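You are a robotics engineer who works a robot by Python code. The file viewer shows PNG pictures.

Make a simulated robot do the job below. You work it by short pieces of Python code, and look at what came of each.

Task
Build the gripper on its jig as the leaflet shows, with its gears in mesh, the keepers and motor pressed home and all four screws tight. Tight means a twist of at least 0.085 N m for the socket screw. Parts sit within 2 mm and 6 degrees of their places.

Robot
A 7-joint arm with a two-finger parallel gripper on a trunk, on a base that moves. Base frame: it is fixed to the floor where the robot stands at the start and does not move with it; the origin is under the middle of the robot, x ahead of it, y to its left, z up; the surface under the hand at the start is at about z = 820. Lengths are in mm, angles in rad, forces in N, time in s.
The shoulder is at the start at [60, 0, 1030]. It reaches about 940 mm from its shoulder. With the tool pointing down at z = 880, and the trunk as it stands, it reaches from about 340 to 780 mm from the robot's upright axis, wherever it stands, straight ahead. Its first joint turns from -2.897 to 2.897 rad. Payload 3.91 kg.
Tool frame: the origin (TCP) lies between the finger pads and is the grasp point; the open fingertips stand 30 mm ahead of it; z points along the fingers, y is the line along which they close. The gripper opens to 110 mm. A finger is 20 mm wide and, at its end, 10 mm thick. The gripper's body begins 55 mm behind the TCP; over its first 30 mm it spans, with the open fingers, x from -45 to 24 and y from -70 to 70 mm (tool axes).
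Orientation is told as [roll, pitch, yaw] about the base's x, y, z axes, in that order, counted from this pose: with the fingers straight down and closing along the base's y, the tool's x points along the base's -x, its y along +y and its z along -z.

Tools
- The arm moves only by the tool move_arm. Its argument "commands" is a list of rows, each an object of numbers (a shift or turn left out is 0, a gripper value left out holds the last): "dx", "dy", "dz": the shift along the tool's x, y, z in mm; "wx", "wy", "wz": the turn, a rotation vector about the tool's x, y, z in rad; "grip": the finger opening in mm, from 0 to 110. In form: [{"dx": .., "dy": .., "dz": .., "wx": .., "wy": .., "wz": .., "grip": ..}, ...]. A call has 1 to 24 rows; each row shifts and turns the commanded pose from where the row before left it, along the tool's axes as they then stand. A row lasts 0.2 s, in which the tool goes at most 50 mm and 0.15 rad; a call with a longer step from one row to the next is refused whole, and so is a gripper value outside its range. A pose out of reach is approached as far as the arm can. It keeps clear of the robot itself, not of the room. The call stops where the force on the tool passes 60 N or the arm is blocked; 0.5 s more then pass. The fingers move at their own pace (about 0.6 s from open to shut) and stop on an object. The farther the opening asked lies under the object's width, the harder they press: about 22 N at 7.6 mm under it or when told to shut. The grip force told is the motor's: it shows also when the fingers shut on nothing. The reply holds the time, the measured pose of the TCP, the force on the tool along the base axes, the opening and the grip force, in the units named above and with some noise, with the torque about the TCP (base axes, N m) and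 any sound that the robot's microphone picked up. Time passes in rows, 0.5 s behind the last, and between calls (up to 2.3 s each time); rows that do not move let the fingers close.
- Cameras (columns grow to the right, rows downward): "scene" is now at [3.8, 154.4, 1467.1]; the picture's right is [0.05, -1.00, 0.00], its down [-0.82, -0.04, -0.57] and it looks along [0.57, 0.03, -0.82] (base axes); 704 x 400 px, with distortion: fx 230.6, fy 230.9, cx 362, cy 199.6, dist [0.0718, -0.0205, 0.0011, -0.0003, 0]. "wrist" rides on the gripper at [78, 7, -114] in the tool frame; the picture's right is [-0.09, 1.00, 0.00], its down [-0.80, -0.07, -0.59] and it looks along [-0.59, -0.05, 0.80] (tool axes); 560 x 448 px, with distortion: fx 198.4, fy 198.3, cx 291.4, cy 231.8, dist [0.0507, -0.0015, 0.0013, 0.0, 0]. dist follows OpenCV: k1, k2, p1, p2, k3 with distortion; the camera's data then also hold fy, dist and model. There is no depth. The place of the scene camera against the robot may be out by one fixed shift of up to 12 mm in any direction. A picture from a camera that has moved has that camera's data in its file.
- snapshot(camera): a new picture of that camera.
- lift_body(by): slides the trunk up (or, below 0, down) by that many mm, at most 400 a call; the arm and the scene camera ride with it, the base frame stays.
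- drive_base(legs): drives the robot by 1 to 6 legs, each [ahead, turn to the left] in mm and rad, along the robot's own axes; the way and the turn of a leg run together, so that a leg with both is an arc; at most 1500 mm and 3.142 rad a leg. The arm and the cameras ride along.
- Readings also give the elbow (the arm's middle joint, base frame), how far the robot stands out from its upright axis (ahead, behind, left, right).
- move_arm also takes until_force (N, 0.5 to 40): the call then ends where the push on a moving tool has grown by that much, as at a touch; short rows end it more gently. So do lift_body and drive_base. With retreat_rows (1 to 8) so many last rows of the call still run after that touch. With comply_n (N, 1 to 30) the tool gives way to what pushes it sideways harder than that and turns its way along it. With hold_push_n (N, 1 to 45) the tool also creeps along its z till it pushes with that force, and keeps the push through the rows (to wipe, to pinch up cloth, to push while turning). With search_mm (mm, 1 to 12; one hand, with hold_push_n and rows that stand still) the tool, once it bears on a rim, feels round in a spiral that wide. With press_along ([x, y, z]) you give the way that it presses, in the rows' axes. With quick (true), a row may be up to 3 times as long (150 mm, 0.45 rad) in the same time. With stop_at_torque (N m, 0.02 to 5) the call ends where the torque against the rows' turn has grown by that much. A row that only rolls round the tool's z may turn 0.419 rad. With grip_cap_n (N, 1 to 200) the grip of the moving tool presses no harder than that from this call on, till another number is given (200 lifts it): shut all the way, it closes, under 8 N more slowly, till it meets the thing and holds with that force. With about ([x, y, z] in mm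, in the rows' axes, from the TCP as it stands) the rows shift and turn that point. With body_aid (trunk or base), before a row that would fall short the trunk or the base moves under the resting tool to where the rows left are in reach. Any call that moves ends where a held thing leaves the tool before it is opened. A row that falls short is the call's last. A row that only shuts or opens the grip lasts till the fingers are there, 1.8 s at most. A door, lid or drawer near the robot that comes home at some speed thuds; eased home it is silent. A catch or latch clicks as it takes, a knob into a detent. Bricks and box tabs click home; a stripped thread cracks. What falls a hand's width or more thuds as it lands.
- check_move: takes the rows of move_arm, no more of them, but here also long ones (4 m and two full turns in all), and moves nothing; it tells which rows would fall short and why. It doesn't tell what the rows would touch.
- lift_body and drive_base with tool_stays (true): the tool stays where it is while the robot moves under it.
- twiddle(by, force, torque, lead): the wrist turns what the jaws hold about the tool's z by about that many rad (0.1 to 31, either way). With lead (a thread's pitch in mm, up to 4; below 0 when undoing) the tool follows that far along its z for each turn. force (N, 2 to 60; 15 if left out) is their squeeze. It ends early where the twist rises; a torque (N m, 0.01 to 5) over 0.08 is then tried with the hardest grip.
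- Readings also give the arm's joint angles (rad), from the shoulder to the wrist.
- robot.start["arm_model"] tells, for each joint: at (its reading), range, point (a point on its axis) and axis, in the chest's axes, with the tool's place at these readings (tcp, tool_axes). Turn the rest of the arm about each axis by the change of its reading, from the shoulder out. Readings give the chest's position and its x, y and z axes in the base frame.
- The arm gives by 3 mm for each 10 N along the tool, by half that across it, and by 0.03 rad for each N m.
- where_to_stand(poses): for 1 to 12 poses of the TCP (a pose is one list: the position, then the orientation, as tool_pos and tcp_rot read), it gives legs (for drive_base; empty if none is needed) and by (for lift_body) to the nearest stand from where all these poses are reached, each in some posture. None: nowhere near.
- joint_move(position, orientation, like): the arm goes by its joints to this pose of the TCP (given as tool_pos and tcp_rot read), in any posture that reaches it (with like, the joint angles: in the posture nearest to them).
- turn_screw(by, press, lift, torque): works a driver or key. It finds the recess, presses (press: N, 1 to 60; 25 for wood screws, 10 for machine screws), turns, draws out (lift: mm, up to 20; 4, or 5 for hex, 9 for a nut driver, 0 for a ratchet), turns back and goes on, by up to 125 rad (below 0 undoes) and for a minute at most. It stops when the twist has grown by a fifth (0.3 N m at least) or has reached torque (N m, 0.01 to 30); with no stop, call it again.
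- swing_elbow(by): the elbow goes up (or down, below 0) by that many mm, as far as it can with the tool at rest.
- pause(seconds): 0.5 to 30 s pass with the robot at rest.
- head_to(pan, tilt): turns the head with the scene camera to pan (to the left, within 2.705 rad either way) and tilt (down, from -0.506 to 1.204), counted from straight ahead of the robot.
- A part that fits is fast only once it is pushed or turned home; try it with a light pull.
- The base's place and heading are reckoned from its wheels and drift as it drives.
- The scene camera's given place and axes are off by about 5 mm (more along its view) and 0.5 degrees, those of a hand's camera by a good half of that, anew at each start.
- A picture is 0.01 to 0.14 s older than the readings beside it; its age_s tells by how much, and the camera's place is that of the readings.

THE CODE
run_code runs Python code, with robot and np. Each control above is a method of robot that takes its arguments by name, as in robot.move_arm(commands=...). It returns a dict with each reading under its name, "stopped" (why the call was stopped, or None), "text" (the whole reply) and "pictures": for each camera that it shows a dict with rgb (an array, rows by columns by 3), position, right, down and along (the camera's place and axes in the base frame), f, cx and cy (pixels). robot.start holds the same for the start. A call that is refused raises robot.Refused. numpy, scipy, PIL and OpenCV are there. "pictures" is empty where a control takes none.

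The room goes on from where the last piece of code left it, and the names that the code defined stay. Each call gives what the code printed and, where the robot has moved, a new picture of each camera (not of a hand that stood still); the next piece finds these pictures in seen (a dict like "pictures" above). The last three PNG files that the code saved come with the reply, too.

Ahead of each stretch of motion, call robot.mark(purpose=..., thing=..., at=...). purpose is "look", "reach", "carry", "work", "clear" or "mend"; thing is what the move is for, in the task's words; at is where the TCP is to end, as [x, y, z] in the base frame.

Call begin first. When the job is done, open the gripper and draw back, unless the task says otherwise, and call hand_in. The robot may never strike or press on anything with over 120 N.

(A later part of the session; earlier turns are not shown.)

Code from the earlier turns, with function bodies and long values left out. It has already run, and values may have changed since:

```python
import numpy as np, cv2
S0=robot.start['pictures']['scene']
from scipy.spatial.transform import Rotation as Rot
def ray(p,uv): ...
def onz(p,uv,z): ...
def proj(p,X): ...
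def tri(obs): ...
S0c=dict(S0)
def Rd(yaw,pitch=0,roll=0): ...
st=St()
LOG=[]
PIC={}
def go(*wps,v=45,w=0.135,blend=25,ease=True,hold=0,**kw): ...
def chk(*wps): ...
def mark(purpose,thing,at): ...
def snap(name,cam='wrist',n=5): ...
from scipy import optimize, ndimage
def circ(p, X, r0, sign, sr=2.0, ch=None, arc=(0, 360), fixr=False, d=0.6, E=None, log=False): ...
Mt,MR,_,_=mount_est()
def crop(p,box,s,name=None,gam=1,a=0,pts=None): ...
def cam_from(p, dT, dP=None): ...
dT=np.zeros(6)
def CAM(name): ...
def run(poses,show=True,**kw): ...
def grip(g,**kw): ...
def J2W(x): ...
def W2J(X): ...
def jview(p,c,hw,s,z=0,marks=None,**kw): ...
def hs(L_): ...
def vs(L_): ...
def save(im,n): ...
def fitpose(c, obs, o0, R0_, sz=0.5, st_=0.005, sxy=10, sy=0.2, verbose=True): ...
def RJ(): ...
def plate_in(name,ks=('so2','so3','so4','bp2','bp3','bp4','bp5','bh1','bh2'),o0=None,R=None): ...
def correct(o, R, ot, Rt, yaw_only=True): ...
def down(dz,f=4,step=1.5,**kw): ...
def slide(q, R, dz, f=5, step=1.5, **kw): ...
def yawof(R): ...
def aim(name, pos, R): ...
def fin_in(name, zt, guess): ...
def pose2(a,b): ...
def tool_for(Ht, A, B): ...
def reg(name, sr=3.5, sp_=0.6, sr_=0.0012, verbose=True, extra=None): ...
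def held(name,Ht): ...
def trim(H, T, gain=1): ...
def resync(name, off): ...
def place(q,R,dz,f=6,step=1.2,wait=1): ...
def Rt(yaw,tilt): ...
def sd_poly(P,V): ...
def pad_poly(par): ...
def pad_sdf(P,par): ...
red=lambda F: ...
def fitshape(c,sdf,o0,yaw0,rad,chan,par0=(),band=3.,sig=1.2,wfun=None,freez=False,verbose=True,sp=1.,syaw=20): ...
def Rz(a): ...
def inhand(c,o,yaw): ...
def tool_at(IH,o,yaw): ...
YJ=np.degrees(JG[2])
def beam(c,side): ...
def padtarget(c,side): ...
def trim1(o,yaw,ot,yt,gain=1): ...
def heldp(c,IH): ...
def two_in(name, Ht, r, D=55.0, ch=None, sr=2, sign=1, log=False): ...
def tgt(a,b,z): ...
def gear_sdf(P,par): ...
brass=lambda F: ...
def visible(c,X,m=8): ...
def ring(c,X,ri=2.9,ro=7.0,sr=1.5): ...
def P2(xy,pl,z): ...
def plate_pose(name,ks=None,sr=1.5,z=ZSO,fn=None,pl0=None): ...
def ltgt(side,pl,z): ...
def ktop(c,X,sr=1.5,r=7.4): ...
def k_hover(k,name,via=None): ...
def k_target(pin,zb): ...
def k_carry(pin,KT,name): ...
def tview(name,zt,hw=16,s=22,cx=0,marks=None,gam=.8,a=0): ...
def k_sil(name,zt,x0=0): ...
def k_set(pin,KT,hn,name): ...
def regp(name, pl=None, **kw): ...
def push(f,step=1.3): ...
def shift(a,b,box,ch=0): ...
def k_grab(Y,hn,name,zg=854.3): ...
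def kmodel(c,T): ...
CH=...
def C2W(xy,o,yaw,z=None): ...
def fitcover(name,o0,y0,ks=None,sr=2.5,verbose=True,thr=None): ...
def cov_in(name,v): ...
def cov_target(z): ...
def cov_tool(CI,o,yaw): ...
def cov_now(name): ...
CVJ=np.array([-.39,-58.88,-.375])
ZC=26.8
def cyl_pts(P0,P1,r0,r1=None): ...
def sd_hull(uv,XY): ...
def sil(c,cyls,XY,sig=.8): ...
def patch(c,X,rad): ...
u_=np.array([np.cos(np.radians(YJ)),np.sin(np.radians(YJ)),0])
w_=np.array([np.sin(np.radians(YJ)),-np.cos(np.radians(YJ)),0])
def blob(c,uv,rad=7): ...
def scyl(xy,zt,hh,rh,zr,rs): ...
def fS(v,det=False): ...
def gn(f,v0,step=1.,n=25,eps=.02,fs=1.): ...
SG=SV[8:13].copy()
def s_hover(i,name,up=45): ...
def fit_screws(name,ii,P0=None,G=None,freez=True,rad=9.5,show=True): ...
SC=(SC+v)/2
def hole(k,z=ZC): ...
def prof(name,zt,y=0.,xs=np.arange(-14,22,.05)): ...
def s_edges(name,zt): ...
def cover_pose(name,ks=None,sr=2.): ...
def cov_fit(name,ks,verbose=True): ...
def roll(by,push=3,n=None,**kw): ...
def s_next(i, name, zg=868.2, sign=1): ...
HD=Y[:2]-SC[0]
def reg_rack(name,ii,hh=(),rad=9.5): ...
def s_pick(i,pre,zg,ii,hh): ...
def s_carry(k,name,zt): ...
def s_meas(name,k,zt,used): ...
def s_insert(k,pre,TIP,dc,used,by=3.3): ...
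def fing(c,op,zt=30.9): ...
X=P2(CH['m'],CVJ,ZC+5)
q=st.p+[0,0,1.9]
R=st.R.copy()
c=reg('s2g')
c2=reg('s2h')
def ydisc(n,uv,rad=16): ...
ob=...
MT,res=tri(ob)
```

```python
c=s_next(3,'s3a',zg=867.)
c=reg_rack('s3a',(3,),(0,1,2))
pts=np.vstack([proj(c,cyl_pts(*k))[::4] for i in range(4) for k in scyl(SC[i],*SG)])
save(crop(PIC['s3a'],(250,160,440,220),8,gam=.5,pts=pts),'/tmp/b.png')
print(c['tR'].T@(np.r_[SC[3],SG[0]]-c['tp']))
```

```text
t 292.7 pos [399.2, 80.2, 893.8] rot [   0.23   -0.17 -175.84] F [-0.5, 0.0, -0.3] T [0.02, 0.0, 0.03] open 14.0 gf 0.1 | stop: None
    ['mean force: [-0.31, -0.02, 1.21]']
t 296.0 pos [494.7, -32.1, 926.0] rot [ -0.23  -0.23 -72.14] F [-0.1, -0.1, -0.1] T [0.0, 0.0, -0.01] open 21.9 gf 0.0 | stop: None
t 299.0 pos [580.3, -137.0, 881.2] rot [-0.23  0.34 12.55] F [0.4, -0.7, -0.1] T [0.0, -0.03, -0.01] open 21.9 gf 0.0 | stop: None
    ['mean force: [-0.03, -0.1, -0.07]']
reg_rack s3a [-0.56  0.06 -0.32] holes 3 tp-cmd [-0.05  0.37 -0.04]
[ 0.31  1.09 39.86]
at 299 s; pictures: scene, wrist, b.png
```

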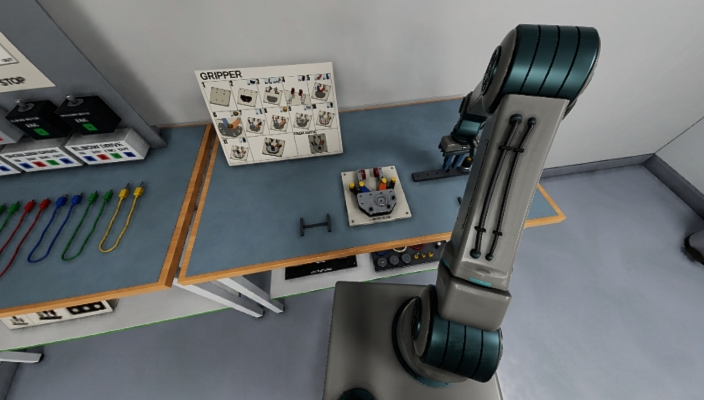

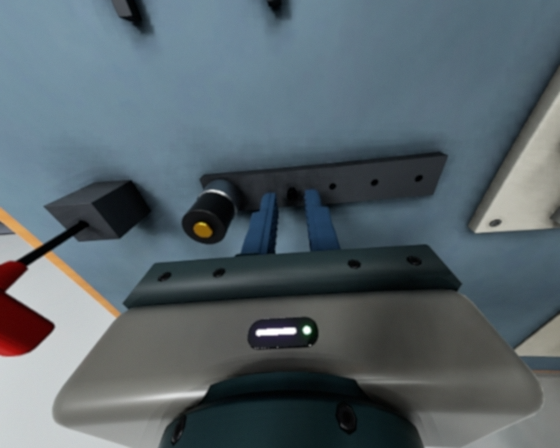

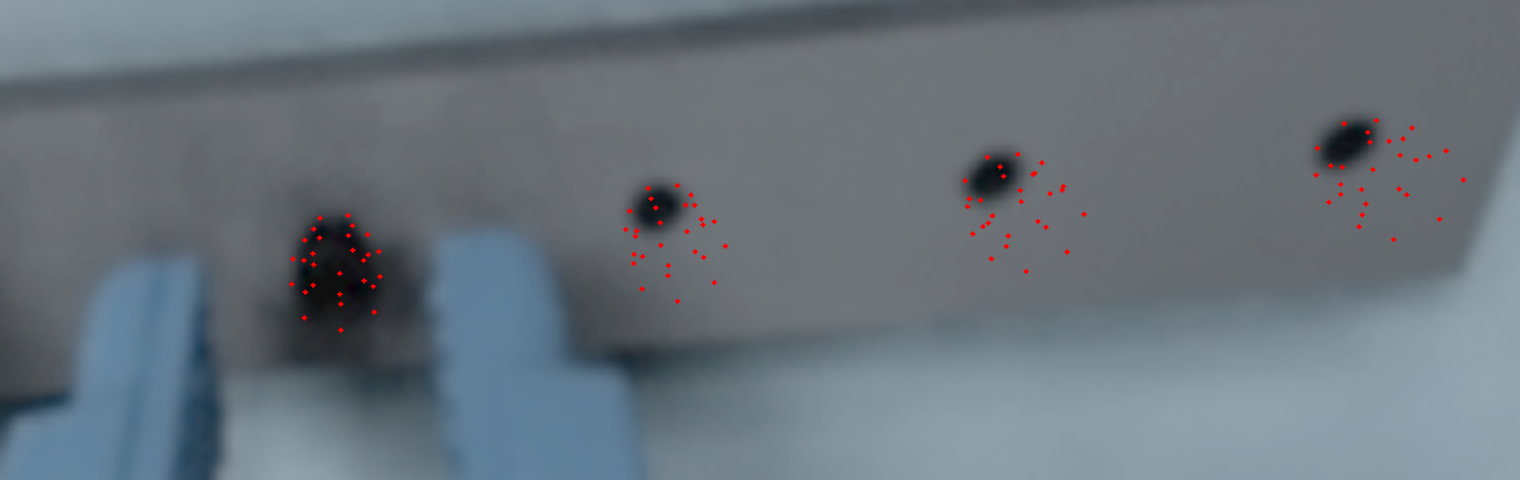

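```python
ST=s_pick(3,'s3',867.,(),(0,1,2))
c=s_carry('so4','s3d',907.)
def cov_fit(name,ks,verbose=True):
    c=CAM(name); o0=P2((0,0),CVJ,ZC); y0=YJ+CVJ[2]; A=[];B=[];K=[]
    for k in ks:
        X=C2W(CH[k],o0,y0)
        if not visible(c,X,6): continue
        Y,r_,s_=circ(c,X,3.6 if k[0]=='p' else 3.15,1,sr=1.5)
        if s_>3: A.append(X); B.append(Y); K.append((k,(RJ().T@(Y-X))[:2].round(2).tolist(),round(float(s_),1)))
    w=np.array([max(k[2]-1.5,.1)**2 for k in K]); D=np.array(B)-A; m=D[np.argmin(np.linalg.norm(D[:,None]-D[None],axis=2).sum(1))]; w*=np.linalg.norm(D-m,axis=1)<.7
    d=(D*w[:,None]).sum(0)/w.sum()
    if verbose: print('   cover',K,'->',(RJ().T@d).round(2))
    return d
x,xt,dc=s_meas('s3d','so4',ST[2],['so1','so3','so2'])
TIP=np.array([(x+xt)/2+.1,.05,ST[2]+22]); trim1(c['tp']+c['tR']@TIP,0,hole('so4',ZC+2.5)+dc,0)
save(jview(c,(0,-60),(75,55),8,z=ZC,marks=[([*W2J(P2(CH[k],CVJ,ZC)+dc)],3.2) for k in CH],gam=.7,a=.6),'/tmp/a.png')
```

```text
t 299.9 pos [579.4, -137.2, 865.1] rot [-0.11  0.29 13.06] F [1.0, 0.0, 0.6] T [0.0, -0.03, 0.0] open 18.9 gf 0.1 | stop: None
reg_rack s3b [ 0.39 -0.11  0.68] holes 3 tp-cmd [ 0.03 -1.09 -0.3 ]
screw in tool [-0.35  1.52 24.44]
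t 300.6 pos [578.8, -136.0, 866.5] rot [-0.11  0.29 13.06] F [0.7, 0.1, -0.5] T [0.0, 0.03, -0.02] open 8.4 gf 22.0 | stop: None
reg_rack s3c [ 1.08 -0.31  1.72] holes 3 tp-cmd [ 0.01 -0.73 -0.54]
screw in tool [-0.11  0.32 24.21]
t 303.3 pos [414.5, 162.8, 906.7] rot [-0.11  0.29 13.06] F [-0.4, 0.0, 0.0] T [-0.01, 0.02, 0.01] open 8.4 gf 21.7 | stop: None
    ['mean force: [0.22, -0.14, -0.47]']
reg s3d [26  0 26  0] med 0.06 dp [-0.11  0.84  0.34] [-0.    0.04  0.08] sd [0.61 0.2  0.16] tp-cmd [ 0.67 -0.22 -1.04]
   edges -4.8 12.35 head x -0.45 tip x -0.22
   cover [('pR1', [0.67, 1.39], 3.9), ('pR2', [0.52, 1.61], 4.5), ('m', [0.56, 1.12], 5.3)] -> [0.57 1.32 0.  ]
   off (jig axes) [0.71 1.5  2.35] yaw 0.00
at 303 s; pictures: scene, wrist, a.png
```

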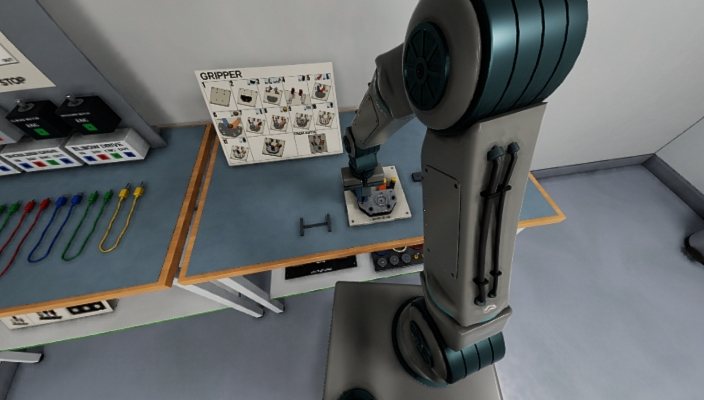

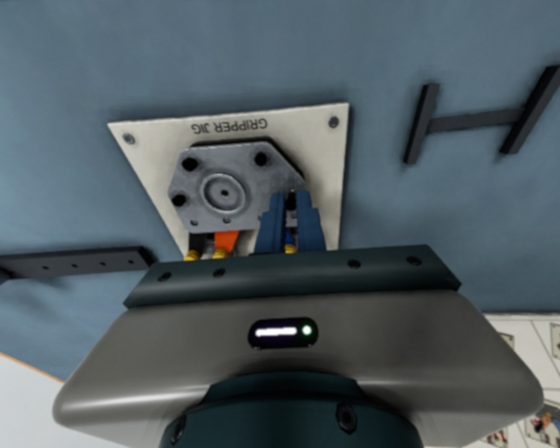

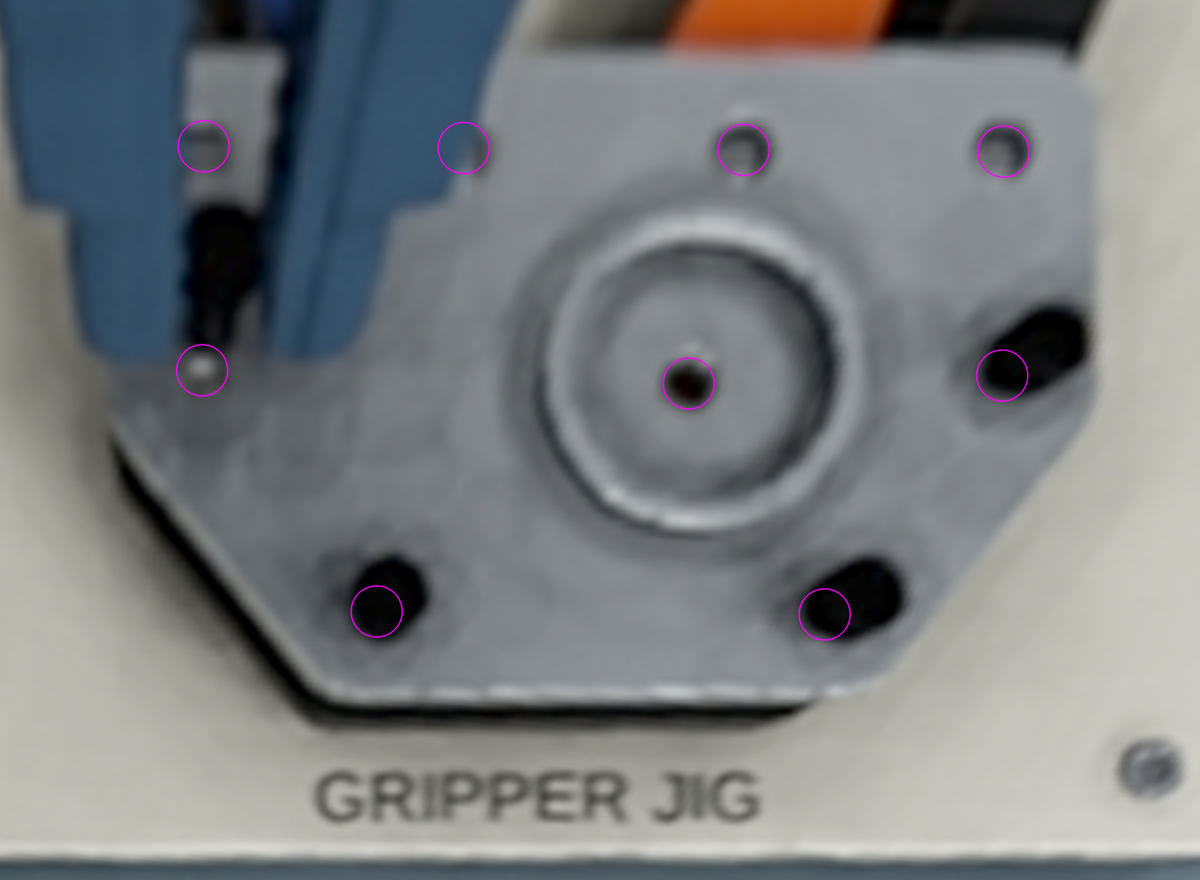

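```python
fx=-u_*.25
q,R=trim1(c['tp']+c['tR']@TIP,0,hole('so4',ZC+2.8)+dc+fx,0,gain=.8)
run([(q,R,None)]*2)
snap('s3e',n=8); c=reg('s3e'); dc=cov_fit('s3e',['pR1','pR2','m'])+fx
X=c['tp']+c['tR']@TIP
if np.linalg.norm((X-hole('so4')-dc)[:2])<1.5: ok=s_insert('so4','s3e',TIP,dc,[])
else: trim1(X,0,hole('so4',ZC+2.8)+dc,0)
```

```text
off (jig axes) [0.71 1.75 2.05] yaw 0.00
t 303.8 pos [413.9, 161.5, 904.2] rot [-0.11  0.29 13.06] F [-0.1, -0.2, -0.1] T [-0.01, 0.0, -0.03] open 8.4 gf 21.6 | stop: None
reg s3e [26  0 25  0] med 0.05 dp [-0.05  0.24 -0.83] [ 0.02 -0.01 -0.04] sd [0.59 0.2  0.16] tp-cmd [ 0.79 -0.18 -1.32]
   cover [('pR1', [0.43, 1.56], 3.9), ('pR2', [0.44, 1.84], 4.7), ('m', [0.58, 1.31], 5.5)] -> [0.51 1.52 0.  ]
   off (jig axes) [0.23 0.23 0.03] yaw 0.00
t 307.1 pos [412.8, 162.3, 889.5] rot [-0.11  0.29 13.06] F [-0.4, 2.6, 0.7] T [0.03, 0.03, -0.01] open 8.3 gf 22.7 | stop: stopped in row 14: the force on the tool changed by as much as was asked; the commanded pose now lies on the row's line, as far along as the tool got
reg s3ei [23  0 23  0] med 0.05 dp [ 0.06 -0.32  1.25] [-0.02 -0.01  0.05] sd [0.6  0.19 0.16] tp-cmd [-1.16 -0.36  0.13]
depth -12.072978066911947 ["joints allow a turn about the tool's z of: [3.84, -4.189]"]
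t 309.6 pos [411.7, 161.7, 889.2] rot [  -0.06   -0.52 -176.76] F [-5.4, 1.8, 4.2] T [0.03, 0.13, 0.01] open 8.4 gf 22.1 | stop: None
reg s3er [21  0 28  9] med 0.05 dp [-0.08 -1.02  0.39] [-0.03 -0.05  0.02] sd [0.2  0.16 0.13] tp-cmd [-0.22 -0.44 -0.04]
sank 0.4729646339192186
at 310 s; pictures: scene, wrist
```

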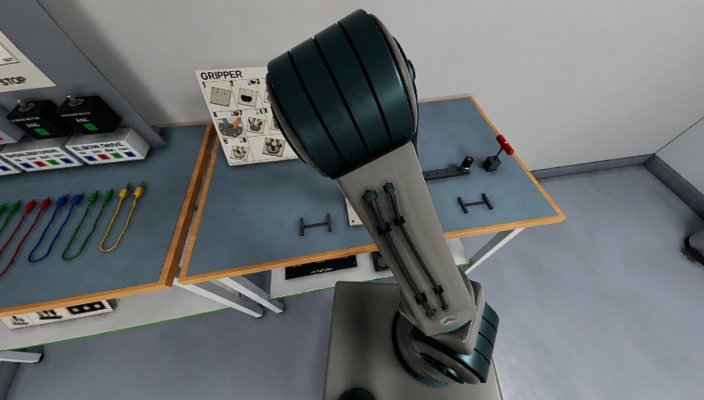

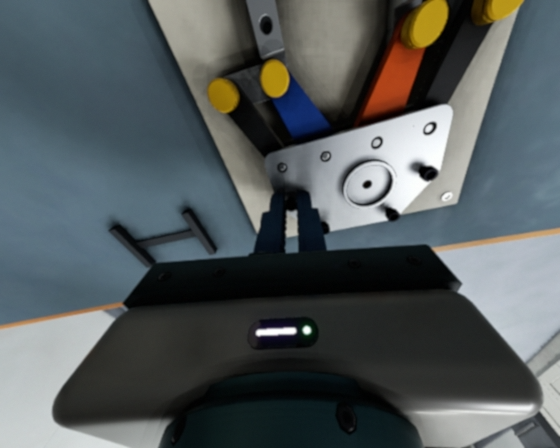

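```python
snap('sc9',cam='scene',n=10)
save(crop(PIC['sc9'],(455,120,535,185),14,gam=.8,a=.8),'/tmp/a.png')
save(np.hstack([crop(PIC[n],(0,160,170,400),3.2,gam=.6,a=.6) for n in ('s3a','s3c','s2a')]),'/tmp/b.png')
vis=[]
for n in PIC:
    if PIC[n]['rgb'].shape[1]!=560: continue
    c=CAM(n); uv=proj(c,np.array([609,-298,950.]))
    if 0<uv[0]<560 and 0<uv[1]<448: vis.append((n,uv.round().tolist()))
print(vis)
print([k for k in ('S0','S0c','S2')], S0c['position'] if isinstance(S0c,dict) else None, PIC['sc9']['position'])
```

```text
[('w0', [43.0, 310.0])]
['S0', 'S0c', 'S2'] [  -3.2  138.9 1467.1] [   3.   154.7 1469.8]
at 310 s; pictures: a.png, b.png
```

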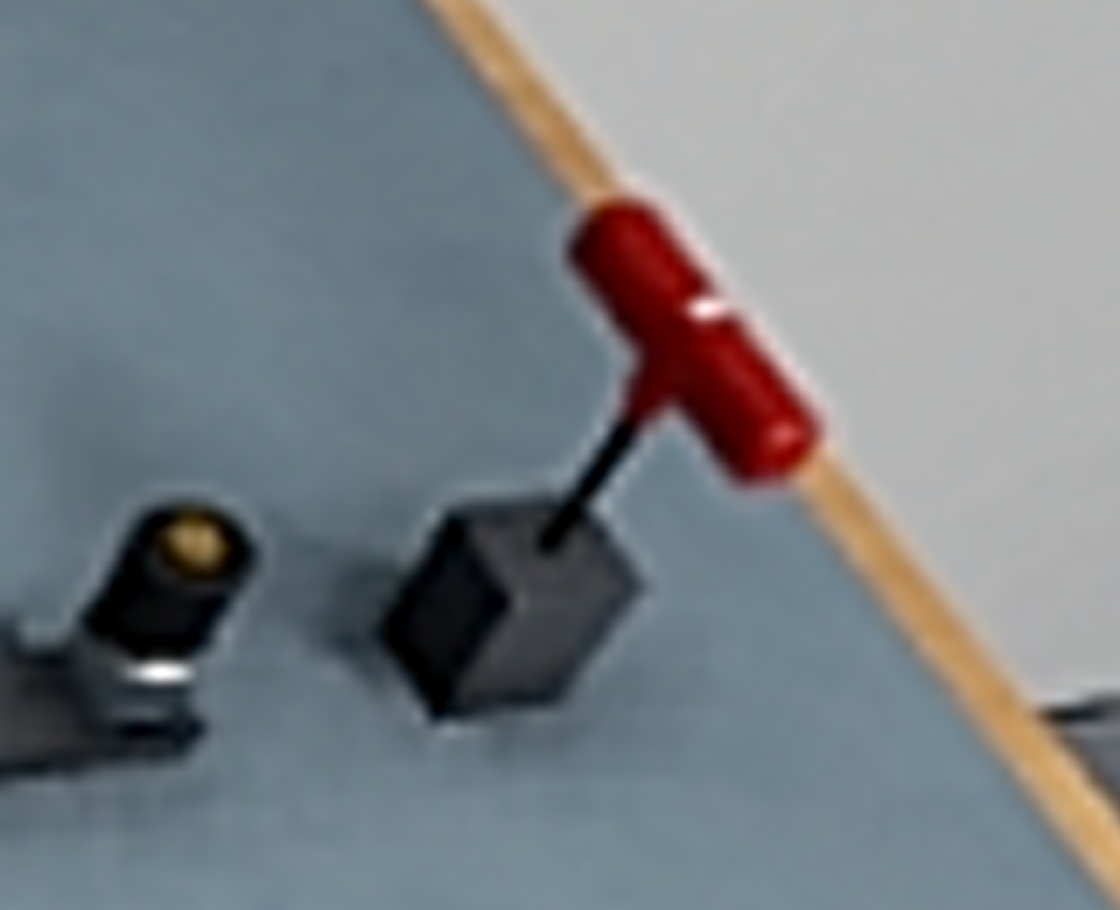

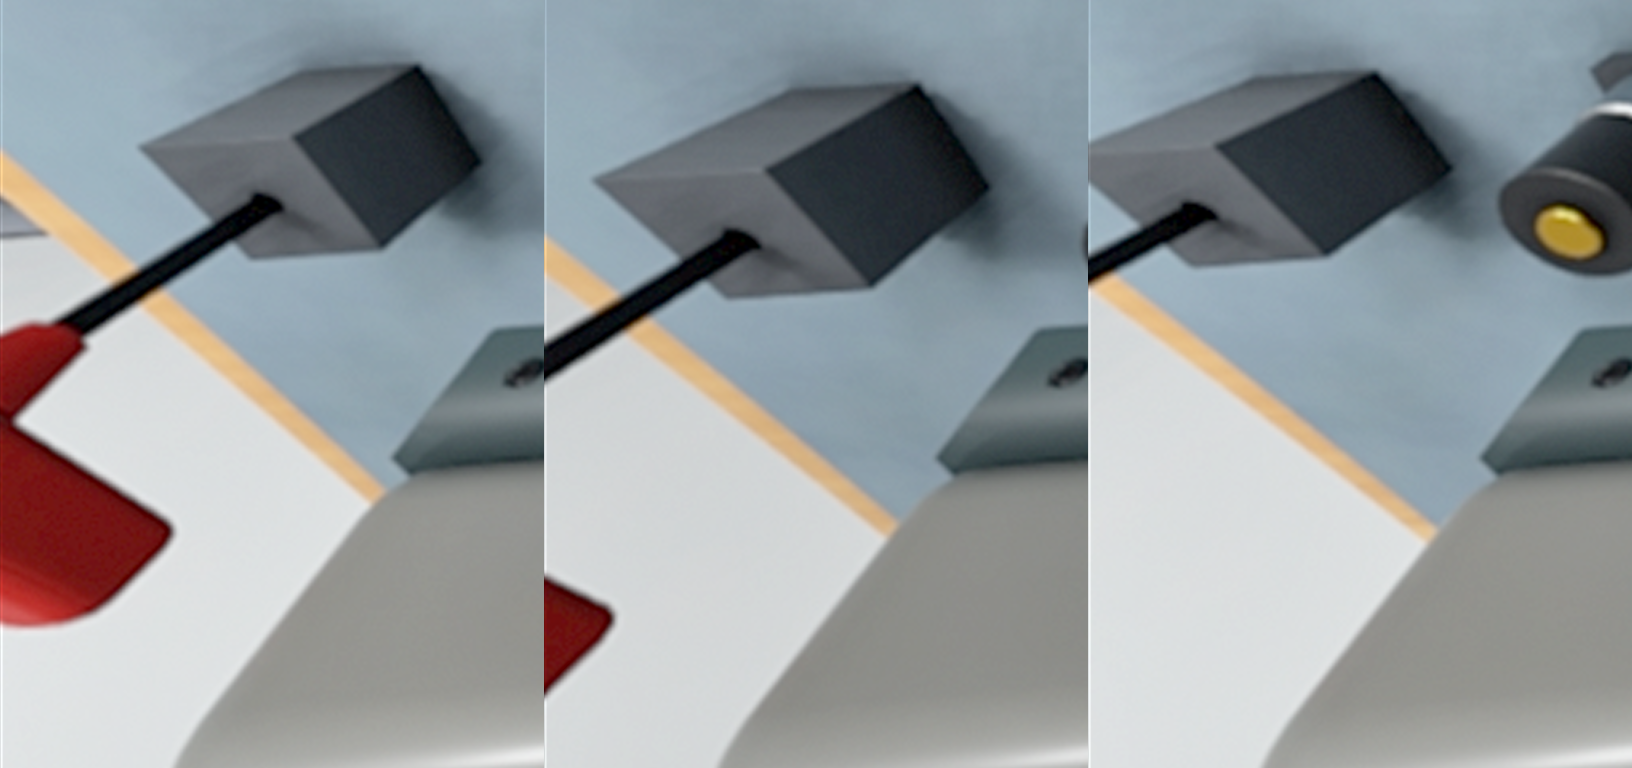

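```python
ca,cc,c2=CAM('s3a'),CAM('s3c'),CAM('s2a')
A=lambda x,y:np.array([x/3.2,160+y/3.2]); B=lambda x,y:np.array([(x-544)/3.2,160+y/3.2]); C_=lambda x,y:np.array([(x-1088)/3.2,160+y/3.2]); S=lambda x,y:np.array([455+x/14,120+y/14])
sc=dict(PIC['sc9'])
print({k:np.round(S0c[k],4) for k in ('position','right','down','along')},{k:np.round(S0[k],4) for k in ('position','right','down','along')})
pts={'top near-left':[(ca,A(294,136)),(cc,B(765,168)),(c2,C_(1214,147))],'top far-left':[(ca,A(382,247)),(cc,B(871,287)),(c2,C_(1326,255))],'top far-right':[(ca,A(252,259)),(cc,B(727,298)),(c2,C_(1195,266))],
'bot near-left':[(ca,A(417,65)),(cc,B(918,84)),(c2,C_(1377,72))],'bot far-left':[(ca,A(482,162)),(cc,B(989,187)),(c2,C_(1452,168))],'hole':[(ca,A(267,203)),(cc,B(744,240)),(c2,C_(1202,212))]}
TP={}
for k,o in pts.items():
    X,res=tri(o); TP[k]=X; print(k,X.round(1),np.abs(res).max())
# scene camera: fit its shift on known points
kn=[(TP['top near-left'],S(508,600)),(TP['top far-left'],S(452,513)),(TP['bot near-left'],S(437,720)),(TP['bot far-left'],S(380,628)),(TP['hole'],S(547,545)),(MT,S(195,540))]
def scq(d): q=dict(sc); q['position']=sc['position']+d; return q
d=optimize.least_squares(lambda d:np.r_[np.concatenate([proj(scq(d),X)-uv for X,uv in kn])/.3,(d-[-7,-15,0])/5],[0,0,0.]).x; sq=scq(d); print(d,[np.round(proj(sq,X)-uv,2).tolist() for X,uv in kn])
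print('neck',tri([(ca,A(76,335)),(sq,S(635,420))]))
ax=TP['hole'][:2]
def zon(c,uv):
    v=ray(c,uv)[0]; t=((ax-c['position'][:2])@v[:2])/(v[:2]@v[:2]); return c['position']+v*t
print('neck',zon(sq,S(635,420)),zon(ca,A(76,335)),'top',zon(sq,S(707,307)),'handle mid',zon(sq,S(695,340)))
for z in (950,960,970): print(z,onz(sq,S(612,228),z),onz(sq,S(778,455),z))
```

```text
{'position': array([  -3.2,  138.9, 1467.1]), 'right': array([ 0.05, -1.  ,  0.  ]), 'down': array([-0.82, -0.04, -0.57]), 'along': array([ 0.57,  0.03, -0.82])} {'position': array([   3.8,  154.4, 1467.1]), 'right': array([ 0.05, -1.  ,  0.  ]), 'down': array([-0.82, -0.04, -0.57]), 'along': array([ 0.57,  0.03, -0.82])}
top near-left [ 594.3 -280.3  863.4] 0.65
top far-left [ 626.8 -274.4  862.3] 0.41
top far-right [ 636.7 -309.6  860.3] 0.67
bot near-left [ 598.2 -286.1  813.9] 0.17
bot far-left [ 626.8 -274.3  818.5] 0.33
hole [ 617.5 -297.8  860.1] 0.27
[ -7.51 -10.04   2.02] [[0.09, 0.09], [-0.09, -0.15], [0.22, 0.18], [-0.33, 0.08], [0.32, 0.05], [-0.27, -0.25]]
neck (array([ 619.03, -298.15,  902.22]), [array([ 0.13, -0.8 ]), array([ 0.  , -0.15])])
neck [ 617.71 -297.52  902.77] [ 618.55 -297.    903.23] top [ 618.21 -296.8   937.73] handle mid [ 617.12 -298.34  928.68]
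950 [ 630.57 -272.88  950.  ] [ 556.   -288.22  950.  ]
960 [ 618.4  -264.88  960.  ] [ 545.26 -279.92  960.  ]
970 [ 606.23 -256.88  970.  ] [ 534.52 -271.62  970.  ]
at 310 s; pictures: none, as the robot has not moved
```

```python
KX=np.array([617.7,-297.6]); R=Rd(YJ)
def simcam(p,R):
    q=dict(PIC['s3a']); q['position']=p+R@(Mt+dT[:3]); Rn=R@Rot.from_rotvec(dT[3:]).as_matrix()@MR; q['right'],q['down'],q['along']=Rn.T; return q
hov=np.r_[KX,983.]
top=st.p+[0,0,40]; d=(top-hov)*[1,1,0]; d/=np.linalg.norm(d); print(d)
for dist,z,yaw in ((90,1000,YJ-10),(110,1000,YJ-15),(70,1000,YJ-10),(130,990,YJ-20)):
    q=simcam(np.r_[KX,z]+d*dist,Rd(yaw)); print(dist,z,yaw,[proj(q,np.r_[KX,h]).round().tolist() for h in (861,903,939)],proj(q,np.r_[KX,939]+u_*40).round(),proj(q,np.r_[KX,939]-u_*40).round())
chk((top,None),(np.r_[KX,1000]+d*250,Rd(-90)),(np.r_[KX,1000]+d*90,Rd(YJ-10)),(hov,R),(np.r_[KX,932],R))
```

```text
[-0.41  0.91 -0.  ]
90 1000 2.6899913534942037 [[232.0, 190.0], [224.0, 205.0], [214.0, 222.0]] [231. 249.] [193. 187.]
110 1000 -2.3100086465057963 [[225.0, 201.0], [216.0, 217.0], [206.0, 235.0]] [225. 259.] [181. 204.]
70 1000 2.6899913534942037 [[244.0, 184.0], [237.0, 198.0], [230.0, 214.0]] [245. 243.] [210. 178.]
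130 990 -7.310008646505796 [[218.0, 217.0], [208.0, 235.0], [197.0, 254.0]] [220. 276.] [170. 228.]
every row is in reach
at 310 s; pictures: scene, wrist
```

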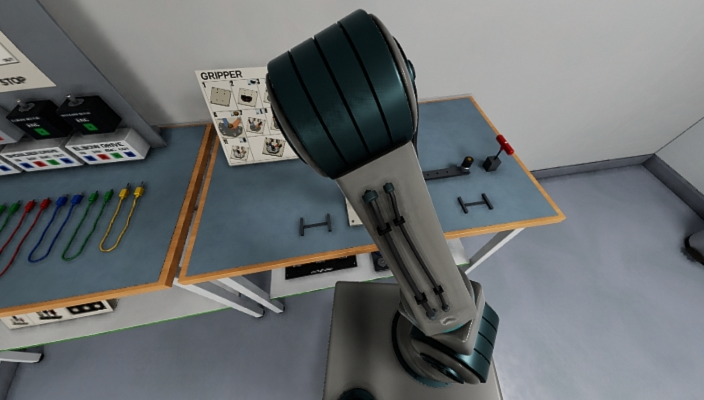

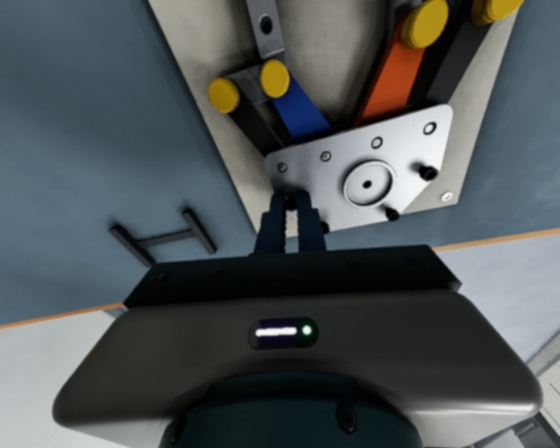

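```python
mark('clear','screw',st.p+[0,0,30]); r=grip(14)
mark('reach','hex key',np.r_[KX,932])
top=st.p+[0,0,32]; e=np.r_[KX,982]+d*85
go((top,None),((top+e)/2+[0,0,12],Rd(-86),40),(e,Rd(YJ-5)),blend=25,hold=1,w=.145)
snap('h1',n=8)
save(crop(PIC['h1'],(150,140,310,270),7,gam=.6,a=.6),'/tmp/a.png')
```

```text
t 310.6 pos [411.9, 161.8, 889.0] rot [  -0.06   -0.63 -176.76] F [0.0, 0.1, -0.1] T [0.02, -0.02, -0.01] open 13.4 gf 0.0 | stop: None
    ['mean force: [-0.36, 0.61, 0.34]']
t 313.6 pos [502.1, -37.7, 964.1] rot [ -0.34   0.17 -81.7 ] F [-0.1, -0.2, -0.3] T [0.0, 0.01, -0.02] open 39.6 gf 0.0 | stop: None
t 316.4 pos [585.3, -221.5, 983.4] rot [0.17 0.23 7.85] F [0.1, -0.2, 0.1] T [-0.03, 0.02, 0.02] open 39.6 gf 0.1 | stop: None
at 316 s; pictures: scene, wrist, a.png
```

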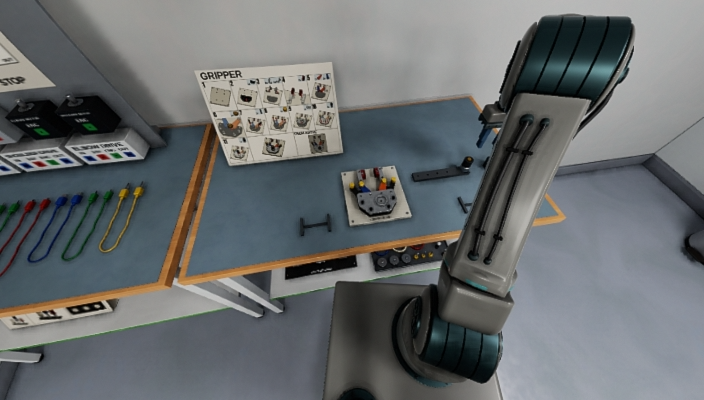

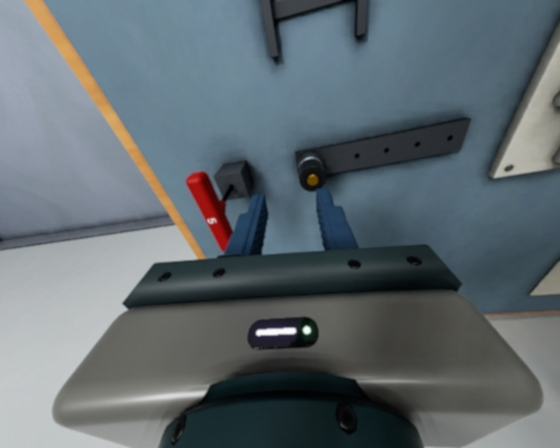

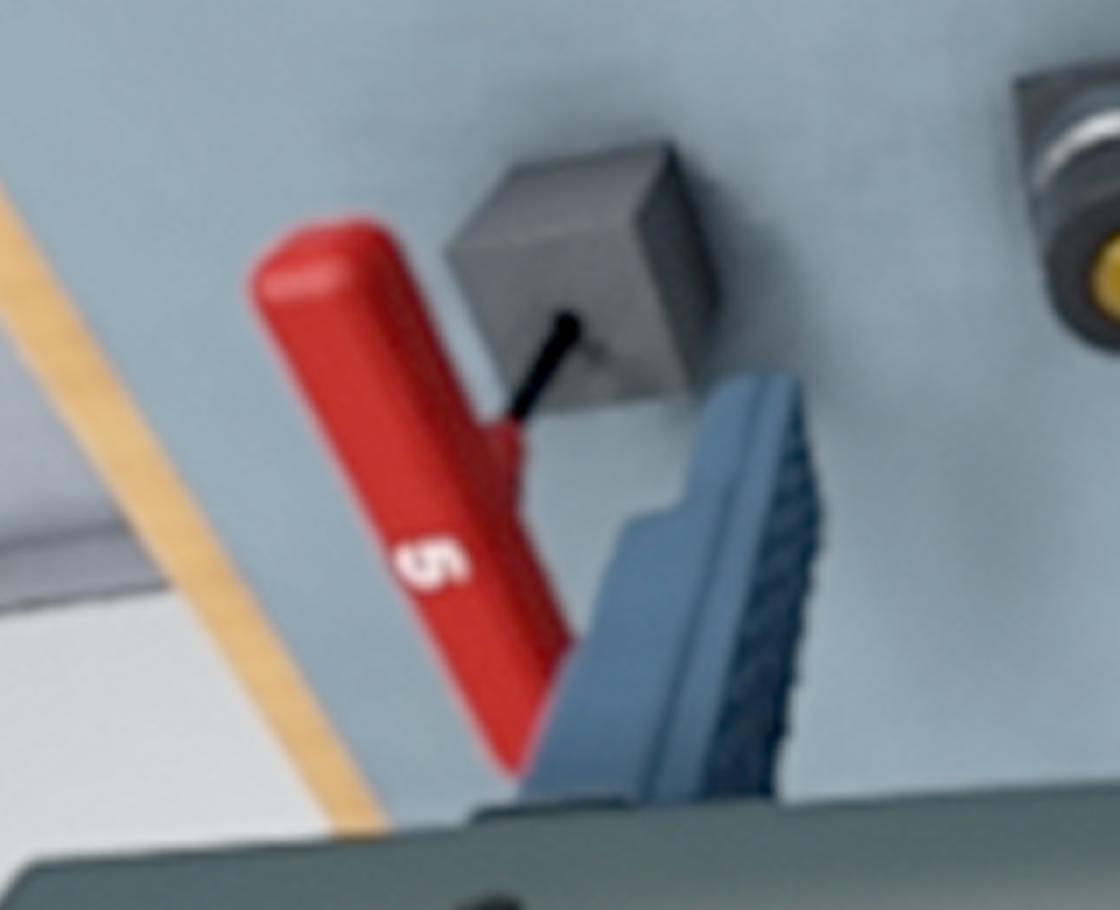

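```python
c=CAM('h1'); H1=lambda x,y:np.array([150+x/7,140+y/7])
print(onz(c,H1(432,563),938),onz(c,H1(567,326),861))
hov=np.r_[KX,980.]
go((hov,Rd(YJ),40),hold=2,v=35)
snap('h2',n=8)
save(crop(PIC['h2'],(230,130,360,260),8,gam=.6,a=.6),'/tmp/a.png')
```

```text
[ 615.07 -295.09  938.  ] [ 614.95 -295.55  861.  ]
t 317.8 pos [618.5, -298.6, 980.4] rot [-0.06  0.06 12.72] F [0.3, 0.3, 0.0] T [0.01, -0.01, 0.04] open 39.6 gf 0.0 | stop: None
    ['mean force: [0.33, -0.14, 0.52]']
at 318 s; pictures: scene, wrist, a.png
```

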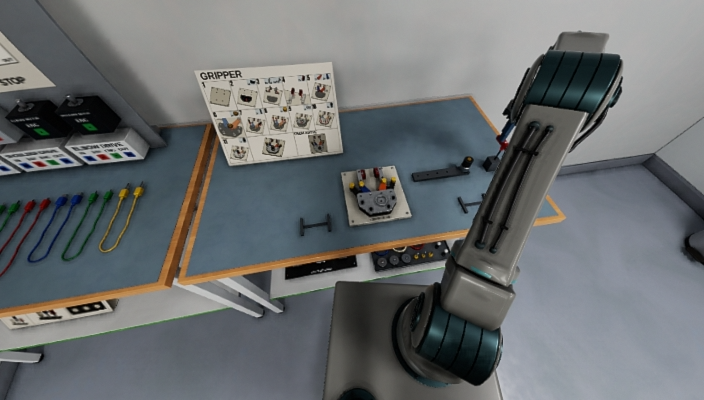

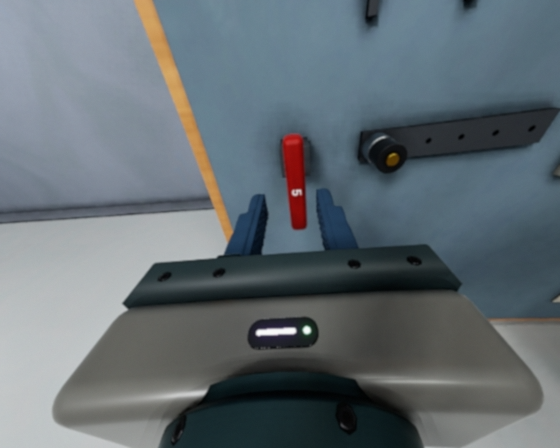

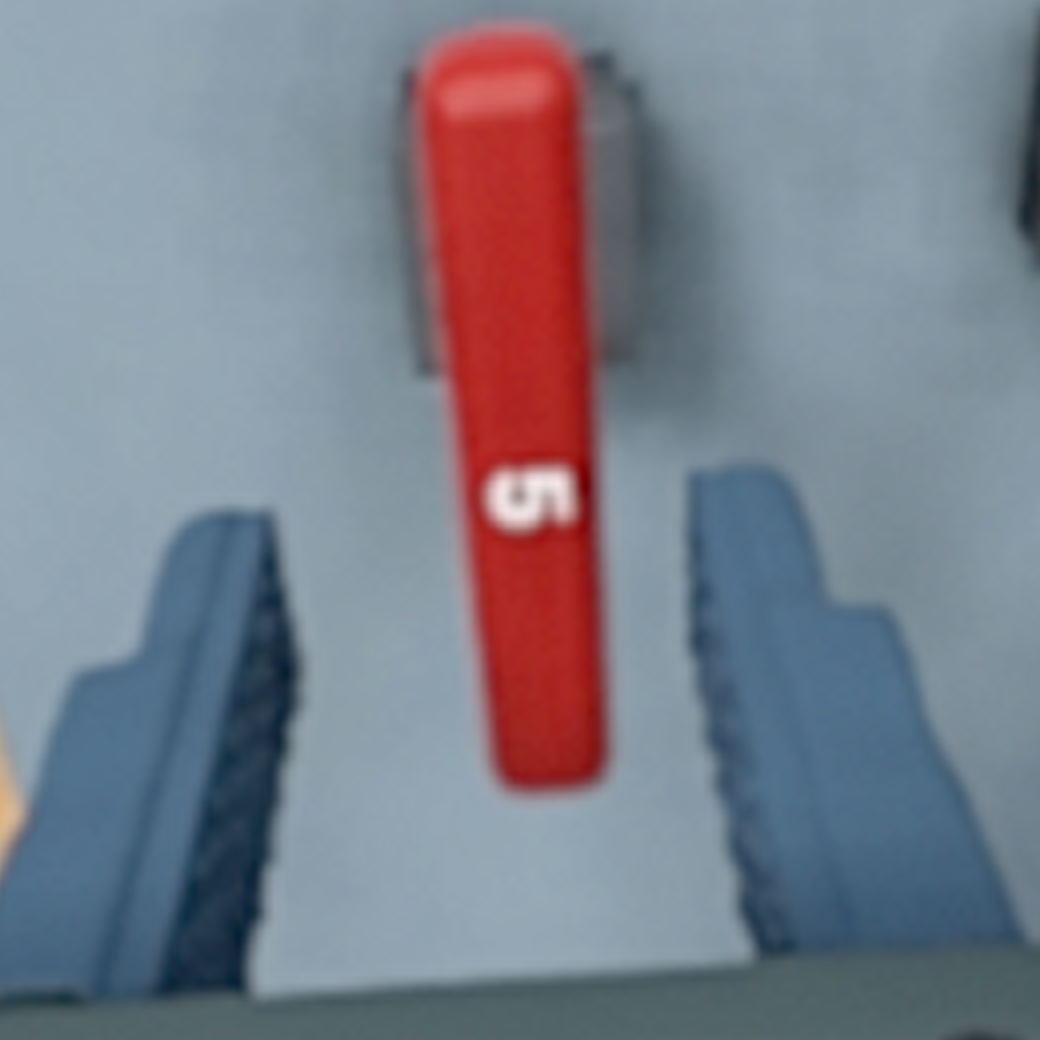

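```python
import itertools
def contour(G,level,box,up=4):
    x0,y0,x1,y1=box; yy,xx=np.mgrid[y0:y1:1/up,x0:x1:1/up]; Z=ndimage.map_coordinates(G,[yy,xx],order=3,mode='nearest')
    cs,_=cv2.findContours((Z>level).astype(np.uint8),cv2.RETR_EXTERNAL,cv2.CHAIN_APPROX_NONE); cnt=max(cs,key=len)[:,0,:].astype(float)
    cnt=ndimage.gaussian_filter1d(cnt,2,axis=0,mode='wrap')[::5]; P=cnt/up+[x0,y0]
    return P[(P[:,0]>x0+1)&(P[:,0]<x1-1.5)&(P[:,1]>y0+1)&(P[:,1]<y1-1.5)]
def redm(n):
    f=PIC[n]['f32']; return (f[...,0]-f[...,1])/(f[...,0]+f[...,1]+10)
KE={}
for n,box in (('h1',(178,165,240,260)),('h2',(275,125,315,238)),('s3a',(0,252,62,365)),('s3c',(0,330,30,385))):
    G=PIC[n]['f32'][...,1]; P=contour(redm(n),.3,box); KE[n]=P
P=KE['h1']; KE['h1']=P[~((P[:,0]>216.5)&(P[:,1]>197)&(P[:,1]<217)&(P[:,0]-216>(P[:,1]-200)*.35-1))&~((P[:,1]>228)&(P[:,0]>222.5))]
P=KE['s3a']; KE['s3a']=P[P[:,1]>296]
sph=np.array([[np.cos(a)*np.cos(b),np.sin(a)*np.cos(b),np.sin(b)] for a in np.linspace(0,2*np.pi,16,endpoint=False) for b in np.radians([-67,-45,-22,0,22,45,67])]+[[0,0,1],[0,0,-1]])
def key_frame(v):
    ez=np.array([0,0,1.])+u_*v[2]/100+w_*v[3]/100; ez/=np.linalg.norm(ez); a=np.radians(v[4]); ex=np.array([np.cos(a),np.sin(a),0]); ex-=ez*(ex@ez); ex/=np.linalg.norm(ex)
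    return np.array([v[0],v[1],861.]),np.array([ex,np.cross(ez,ex),ez]).T
def handle_pts(dims):
    Lh_,Wh,Hh,rr,zt=dims; s=np.where(sph>=0,1,-1); P=[]
    for sg in itertools.product((-1,1),repeat=3):
        m=np.all(sph*sg>=-1e-6,axis=1); P.append(sph[m]*rr+np.array(sg)*[Lh_/2-rr,Wh/2-rr,Hh/2-rr]+[0,0,zt-Hh/2])
    return np.vstack(P)
def centroid(n,uv,fn,rad=7):
    c=CAM(n); u,v=uv; yy,xx=np.mgrid[int(v-rad):int(v+rad)+2,int(u-rad):int(u+rad)+2]; w=fn(c['f32'][yy,xx])*((xx-u)**2+(yy-v)**2<rad*rad); return np.array([(w*xx).sum(),(w*yy).sum()])/w.sum()
LB={'h1':centroid('h1',(211.7,220.4),lambda f:np.clip(f[...,1]-110,0,60),6),'h2':centroid('h2',(296.4,192.2),lambda f:np.clip(f[...,1]-110,0,60),7)}
# shaft centre points
def shaft_pts(n,a,b,k=8,hw=6):
    a=np.array(a,float); b=np.array(b,float); d=(b-a)/np.linalg.norm(b-a); nn_=np.array([-d[1],d[0]]); G=PIC[n]['f32'].mean(2); out=[]
    for t in np.linspace(0,1,k):
        p=a+(b-a)*t; s=np.arange(-hw,hw,.05); pr=ndimage.map_coordinates(G,[p[1]+s*nn_[1],p[0]+s*nn_[0]],order=3); i0=np.argmin(pr); lo=pr[i0]
        l=np.where(pr[:i0]>lo+.5*(pr[:12].mean()-lo))[0]; r=np.where(pr[i0:]>lo+.5*(pr[-12:].mean()-lo))[0]
        if len(l) and len(r): out.append((*(p+nn_*(s[l[-1]]+s[i0+r[0]])/2),s[i0+r[0]]-s[l[-1]]))
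    return np.array(out)
SH={'s3a':shaft_pts('s3a',A(250,215),A(95,320)),'s3c':shaft_pts('s3c',B(720,255),B(565,348),hw=7.5),'h1':shaft_pts('h1',H1(555,352),H1(528,398),4,4.5)}
print(SH,LB)
ims=[]
for n,box,s in (('h1',(170,150,260,260),5),('h2',(260,128,350,238),5),('s3a',(0,200,135,365),10/3)):
    ims.append(crop(PIC[n],box,s,gam=.6,pts=np.vstack([KE[n]]+([SH[n][:,:2]] if n in SH else [])+([LB[n][None]] if n in LB else [])))[:549,:449])
save(np.hstack(ims),'/tmp/a.png')
```

```text
{'s3a': array([[ 78.07, 227.1 ,   8.  ],
       [ 71.05, 231.65,   8.25],
       [ 64.02, 236.17,   8.15],
       [ 57.04, 240.77,   8.25],
       [ 50.03, 245.32,   8.3 ],
       [ 43.01, 249.86,   8.25],
       [ 36.02, 254.44,   8.3 ],
       [ 29.04, 259.05,   8.3 ]]), 's3c': array([[ 54.76, 239.28,   9.15],
       [ 47.96, 243.65,   9.35],
       [ 41.04, 247.8 ,   9.35],
       [ 34.2 , 252.08,   9.65],
       [ 27.35, 256.34,   9.7 ],
       [ 20.47, 260.55,  10.05],
       [ 13.61, 264.81,  10.4 ],
       [  6.72, 269.01,  10.5 ]]), 'h1': array([[229.09, 190.17,   4.35],
       [227.85, 192.39,   4.35],
       [226.52, 194.55,   4.15],
       [225.21, 196.73,   4.6 ]])} {'h1': array([211.17, 220.37]), 'h2': array([296.05, 191.99])}
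at 318 s; pictures: a.png
```

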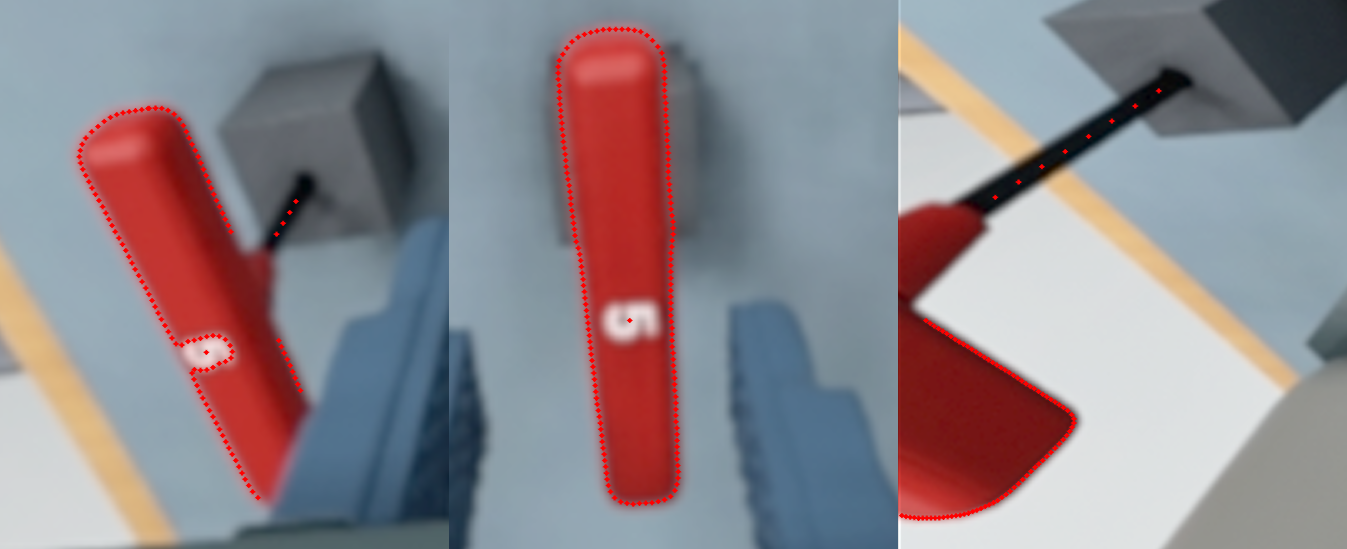

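```python
P=KE['h1']; KE['h1']=P[np.linalg.norm(P-LB['h1'],axis=1)>7.2]
yfn=lambda f:np.clip(f[...,0]-f[...,2]-25,0,40)
def ties(n,rack=(0,1,2,3)):
    c=CAM(n); T={}
    uv=proj(c,MT)
    if visible(c,MT,10): 
        uv=centroid(n,uv,yfn,13); T['mot']=centroid(n,uv,yfn,12)
    for i in rack:
        X=np.r_[SC[i]+HD,831.]
        if visible(c,X,6):
            Y,r_,s_=circ(c,X,2.8,1,sr=4)
            if s_>1.8: T['r%d'%i]=proj(c,Y)
    return T
TI={'s3a':ties('s3a',(0,1,2)),'s3c':ties('s3c',(0,1,2)),'s2a':ties('s2a',(0,1)),'h1':ties('h1'),'h2':ties('h2')}
TI['s3a'].update(tnl=A(294,136),tfl=A(382,247),tfr=A(252,259),tnr=A(139,148),bnl=A(417,65),bfl=A(482,162),hole=A(267,203))
TI['s3c'].update(tnl=B(765,168),tfl=B(871,287),tfr=B(727,298),tnr=B(594,181),bnl=B(918,84),bfl=B(989,187),hole=B(744,240))
TI['s2a'].update(tnl=C_(1214,147),tfl=C_(1326,255),tfr=C_(1195,266),bnl=C_(1377,72),bfl=C_(1452,168),hole=C_(1202,212))
TI['h1'].update(tnl=H1(632,218),tnr=H1(445,250),tfl=H1(692,394),bnl=H1(670,141),bfl=H1(722,298),hole=H1(567,326))
print({n:list(t) for n,t in TI.items()})
def tie_pts(b):
    # b: block x,y,yaw,half,top,bottom ; motor xyz ; rack x,y,yaw,z
    a=np.radians(b[2]); eu=np.array([np.cos(a),np.sin(a),0]); ew=np.array([np.sin(a),-np.cos(a),0]); o=np.array([b[0],b[1],0]); h=b[3]; T={}
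    for k,(su,sw) in dict(nl=(-1,-1),fl=(1,-1),fr=(1,1),nr=(-1,1)).items():
        T['t'+k]=o+eu*su*h+ew*sw*h+[0,0,b[4]]; T['b'+k]=o+eu*su*h+ew*sw*h+[0,0,b[5]]
    T['hole']=o+[0,0,b[4]]; T['mot']=b[6:9]; a=np.radians(b[11]); ew=np.array([np.sin(a),-np.cos(a),0])
    for i in range(4): T['r%d'%i]=np.array([b[9],b[10],b[12]])+ew*36*i
    return T
NS=list(TI)
def fK(v,det=False):
    o,M=key_frame(v[:5]); HP=o+handle_pts(v[5:10])@M.T; T=tie_pts(v[10:23]); out={}
    for j,n in enumerate(NS):
        dp=v[25+6*j:31+6*j]*[1,1,1,.001,.001,.001]; c=cam_from(PIC[n],dT,dp); out['p'+n]=np.r_[dp[:3]/.8,dp[3:]/.0012]
        out['t'+n]=np.concatenate([(proj(c,T[k])-uv)/(.2 if k[0] in 'rm' else .35) for k,uv in TI[n].items()])
        if n in KE: out['e'+n]=(sd_hull(proj(c,HP),KE[n])-v[23])/.3*np.sqrt(25/len(KE[n]))
        if n in LB: out['l'+n]=(proj(c,o+M@[v[24],0,v[9]])-LB[n])/.4
        if n in SH:
            L_=proj(c,o+np.linspace(0,45,12)[:,None]*M[:,2]); rr=[]
            for p in SH[n][:,:2]:
                i=min(max(np.argmin(np.linalg.norm(L_-p,axis=1)),0),10); d=L_[i+1]-L_[i]; rr.append((d[0]*(p-L_[i])[1]-d[1]*(p-L_[i])[0])/np.linalg.norm(d))
            out['s'+n]=np.array(rr)/.15
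    out['pri']=np.r_[v[23]/.4,v[24]/.7,(v[:2]-v[10:12])/.5,(v[19:21]-SC[0]-HD)/1.,(v[22]-831)/1.]
    return out if det else np.concatenate(list(out.values()))
v0=np.r_[616,-296.5,0,0,YJ, 84,16,22,4,77, 616,-296.5,YJ,18,861,818.5,*MT,*(SC[0]+HD),YJ,831, 0,0,np.zeros(6*len(NS))]
KV=gn(fK,v0,n=40)
J=gn.s.jac; sd=np.sqrt(np.diag(np.linalg.inv(J.T@J)))
print('key',KV[:5].round(2),sd[:5].round(2)); print('handle',KV[5:10].round(2),sd[5:10].round(2)); print('block',KV[10:16].round(2),'motor',KV[16:19].round(2),'rack',KV[19:23].round(2),KV[23:25].round(2))
for j,n in enumerate(NS): print(n,KV[25+6*j:31+6*j].round(2))
print({k:round(float(np.sqrt(np.mean(e**2))),2) for k,e in fK(KV,True).items()})
```

```text
{'s3a': ['mot', 'r0', 'r1', 'r2', 'tnl', 'tfl', 'tfr', 'tnr', 'bnl', 'bfl', 'hole'], 's3c': ['mot', 'r0', 'r1', 'r2', 'tnl', 'tfl', 'tfr', 'tnr', 'bnl', 'bfl', 'hole'], 's2a': ['mot', 'r0', 'r1', 'tnl', 'tfl', 'tfr', 'bnl', 'bfl', 'hole'], 'h1': ['mot', 'r0', 'r1', 'r2', 'r3', 'tnl', 'tnr', 'tfl', 'bnl', 'bfl', 'hole'], 'h2': ['mot', 'r0', 'r1', 'r2', 'r3']}
key [ 614.28 -294.12   -0.35    0.57   12.64] [0.63 0.59 0.27 0.42 0.14]
handle [83.5  16.72 18.84  5.41 78.52] [0.41 0.48 0.27 0.23 0.77]
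block [ 614.16 -294.16   12.69   16.4   862.15  818.31] motor [ 591.95 -197.15  883.38] rack [554.9  -31.19  12.73 829.5 ] [-1.06  0.3 ]
s3a [-0.9  -0.32 -1.12  0.02  0.21 -0.13]
s3c [ 0.79 -0.6   0.77  0.09 -1.51  0.38]
s2a [-0.85 -0.28  1.9  -0.37 -0.28 -0.61]
h1 [ 0.01  0.66  0.52  0.35  0.26 -0.64]
h2 [ 1.35  0.71 -0.77  1.33  0.5   0.55]
{'ps3a': 0.76, 'ts3a': 1.35, 'es3a': 0.39, 'ss3a': 2.57, 'ps3c': 0.83, 'ts3c': 0.8, 'es3c': 0.59, 'ss3c': 0.65, 'ps2a': 1.1, 'ts2a': 0.92, 'ph1': 0.5, 'th1': 0.78, 'eh1': 0.23, 'lh1': 0.24, 'sh1': 0.23, 'ph2': 1.02, 'th2': 0.42, 'eh2': 0.56, 'lh2': 0.35, 'pri': 1.17}
at 318 s; pictures: none, as the robot has not moved
```

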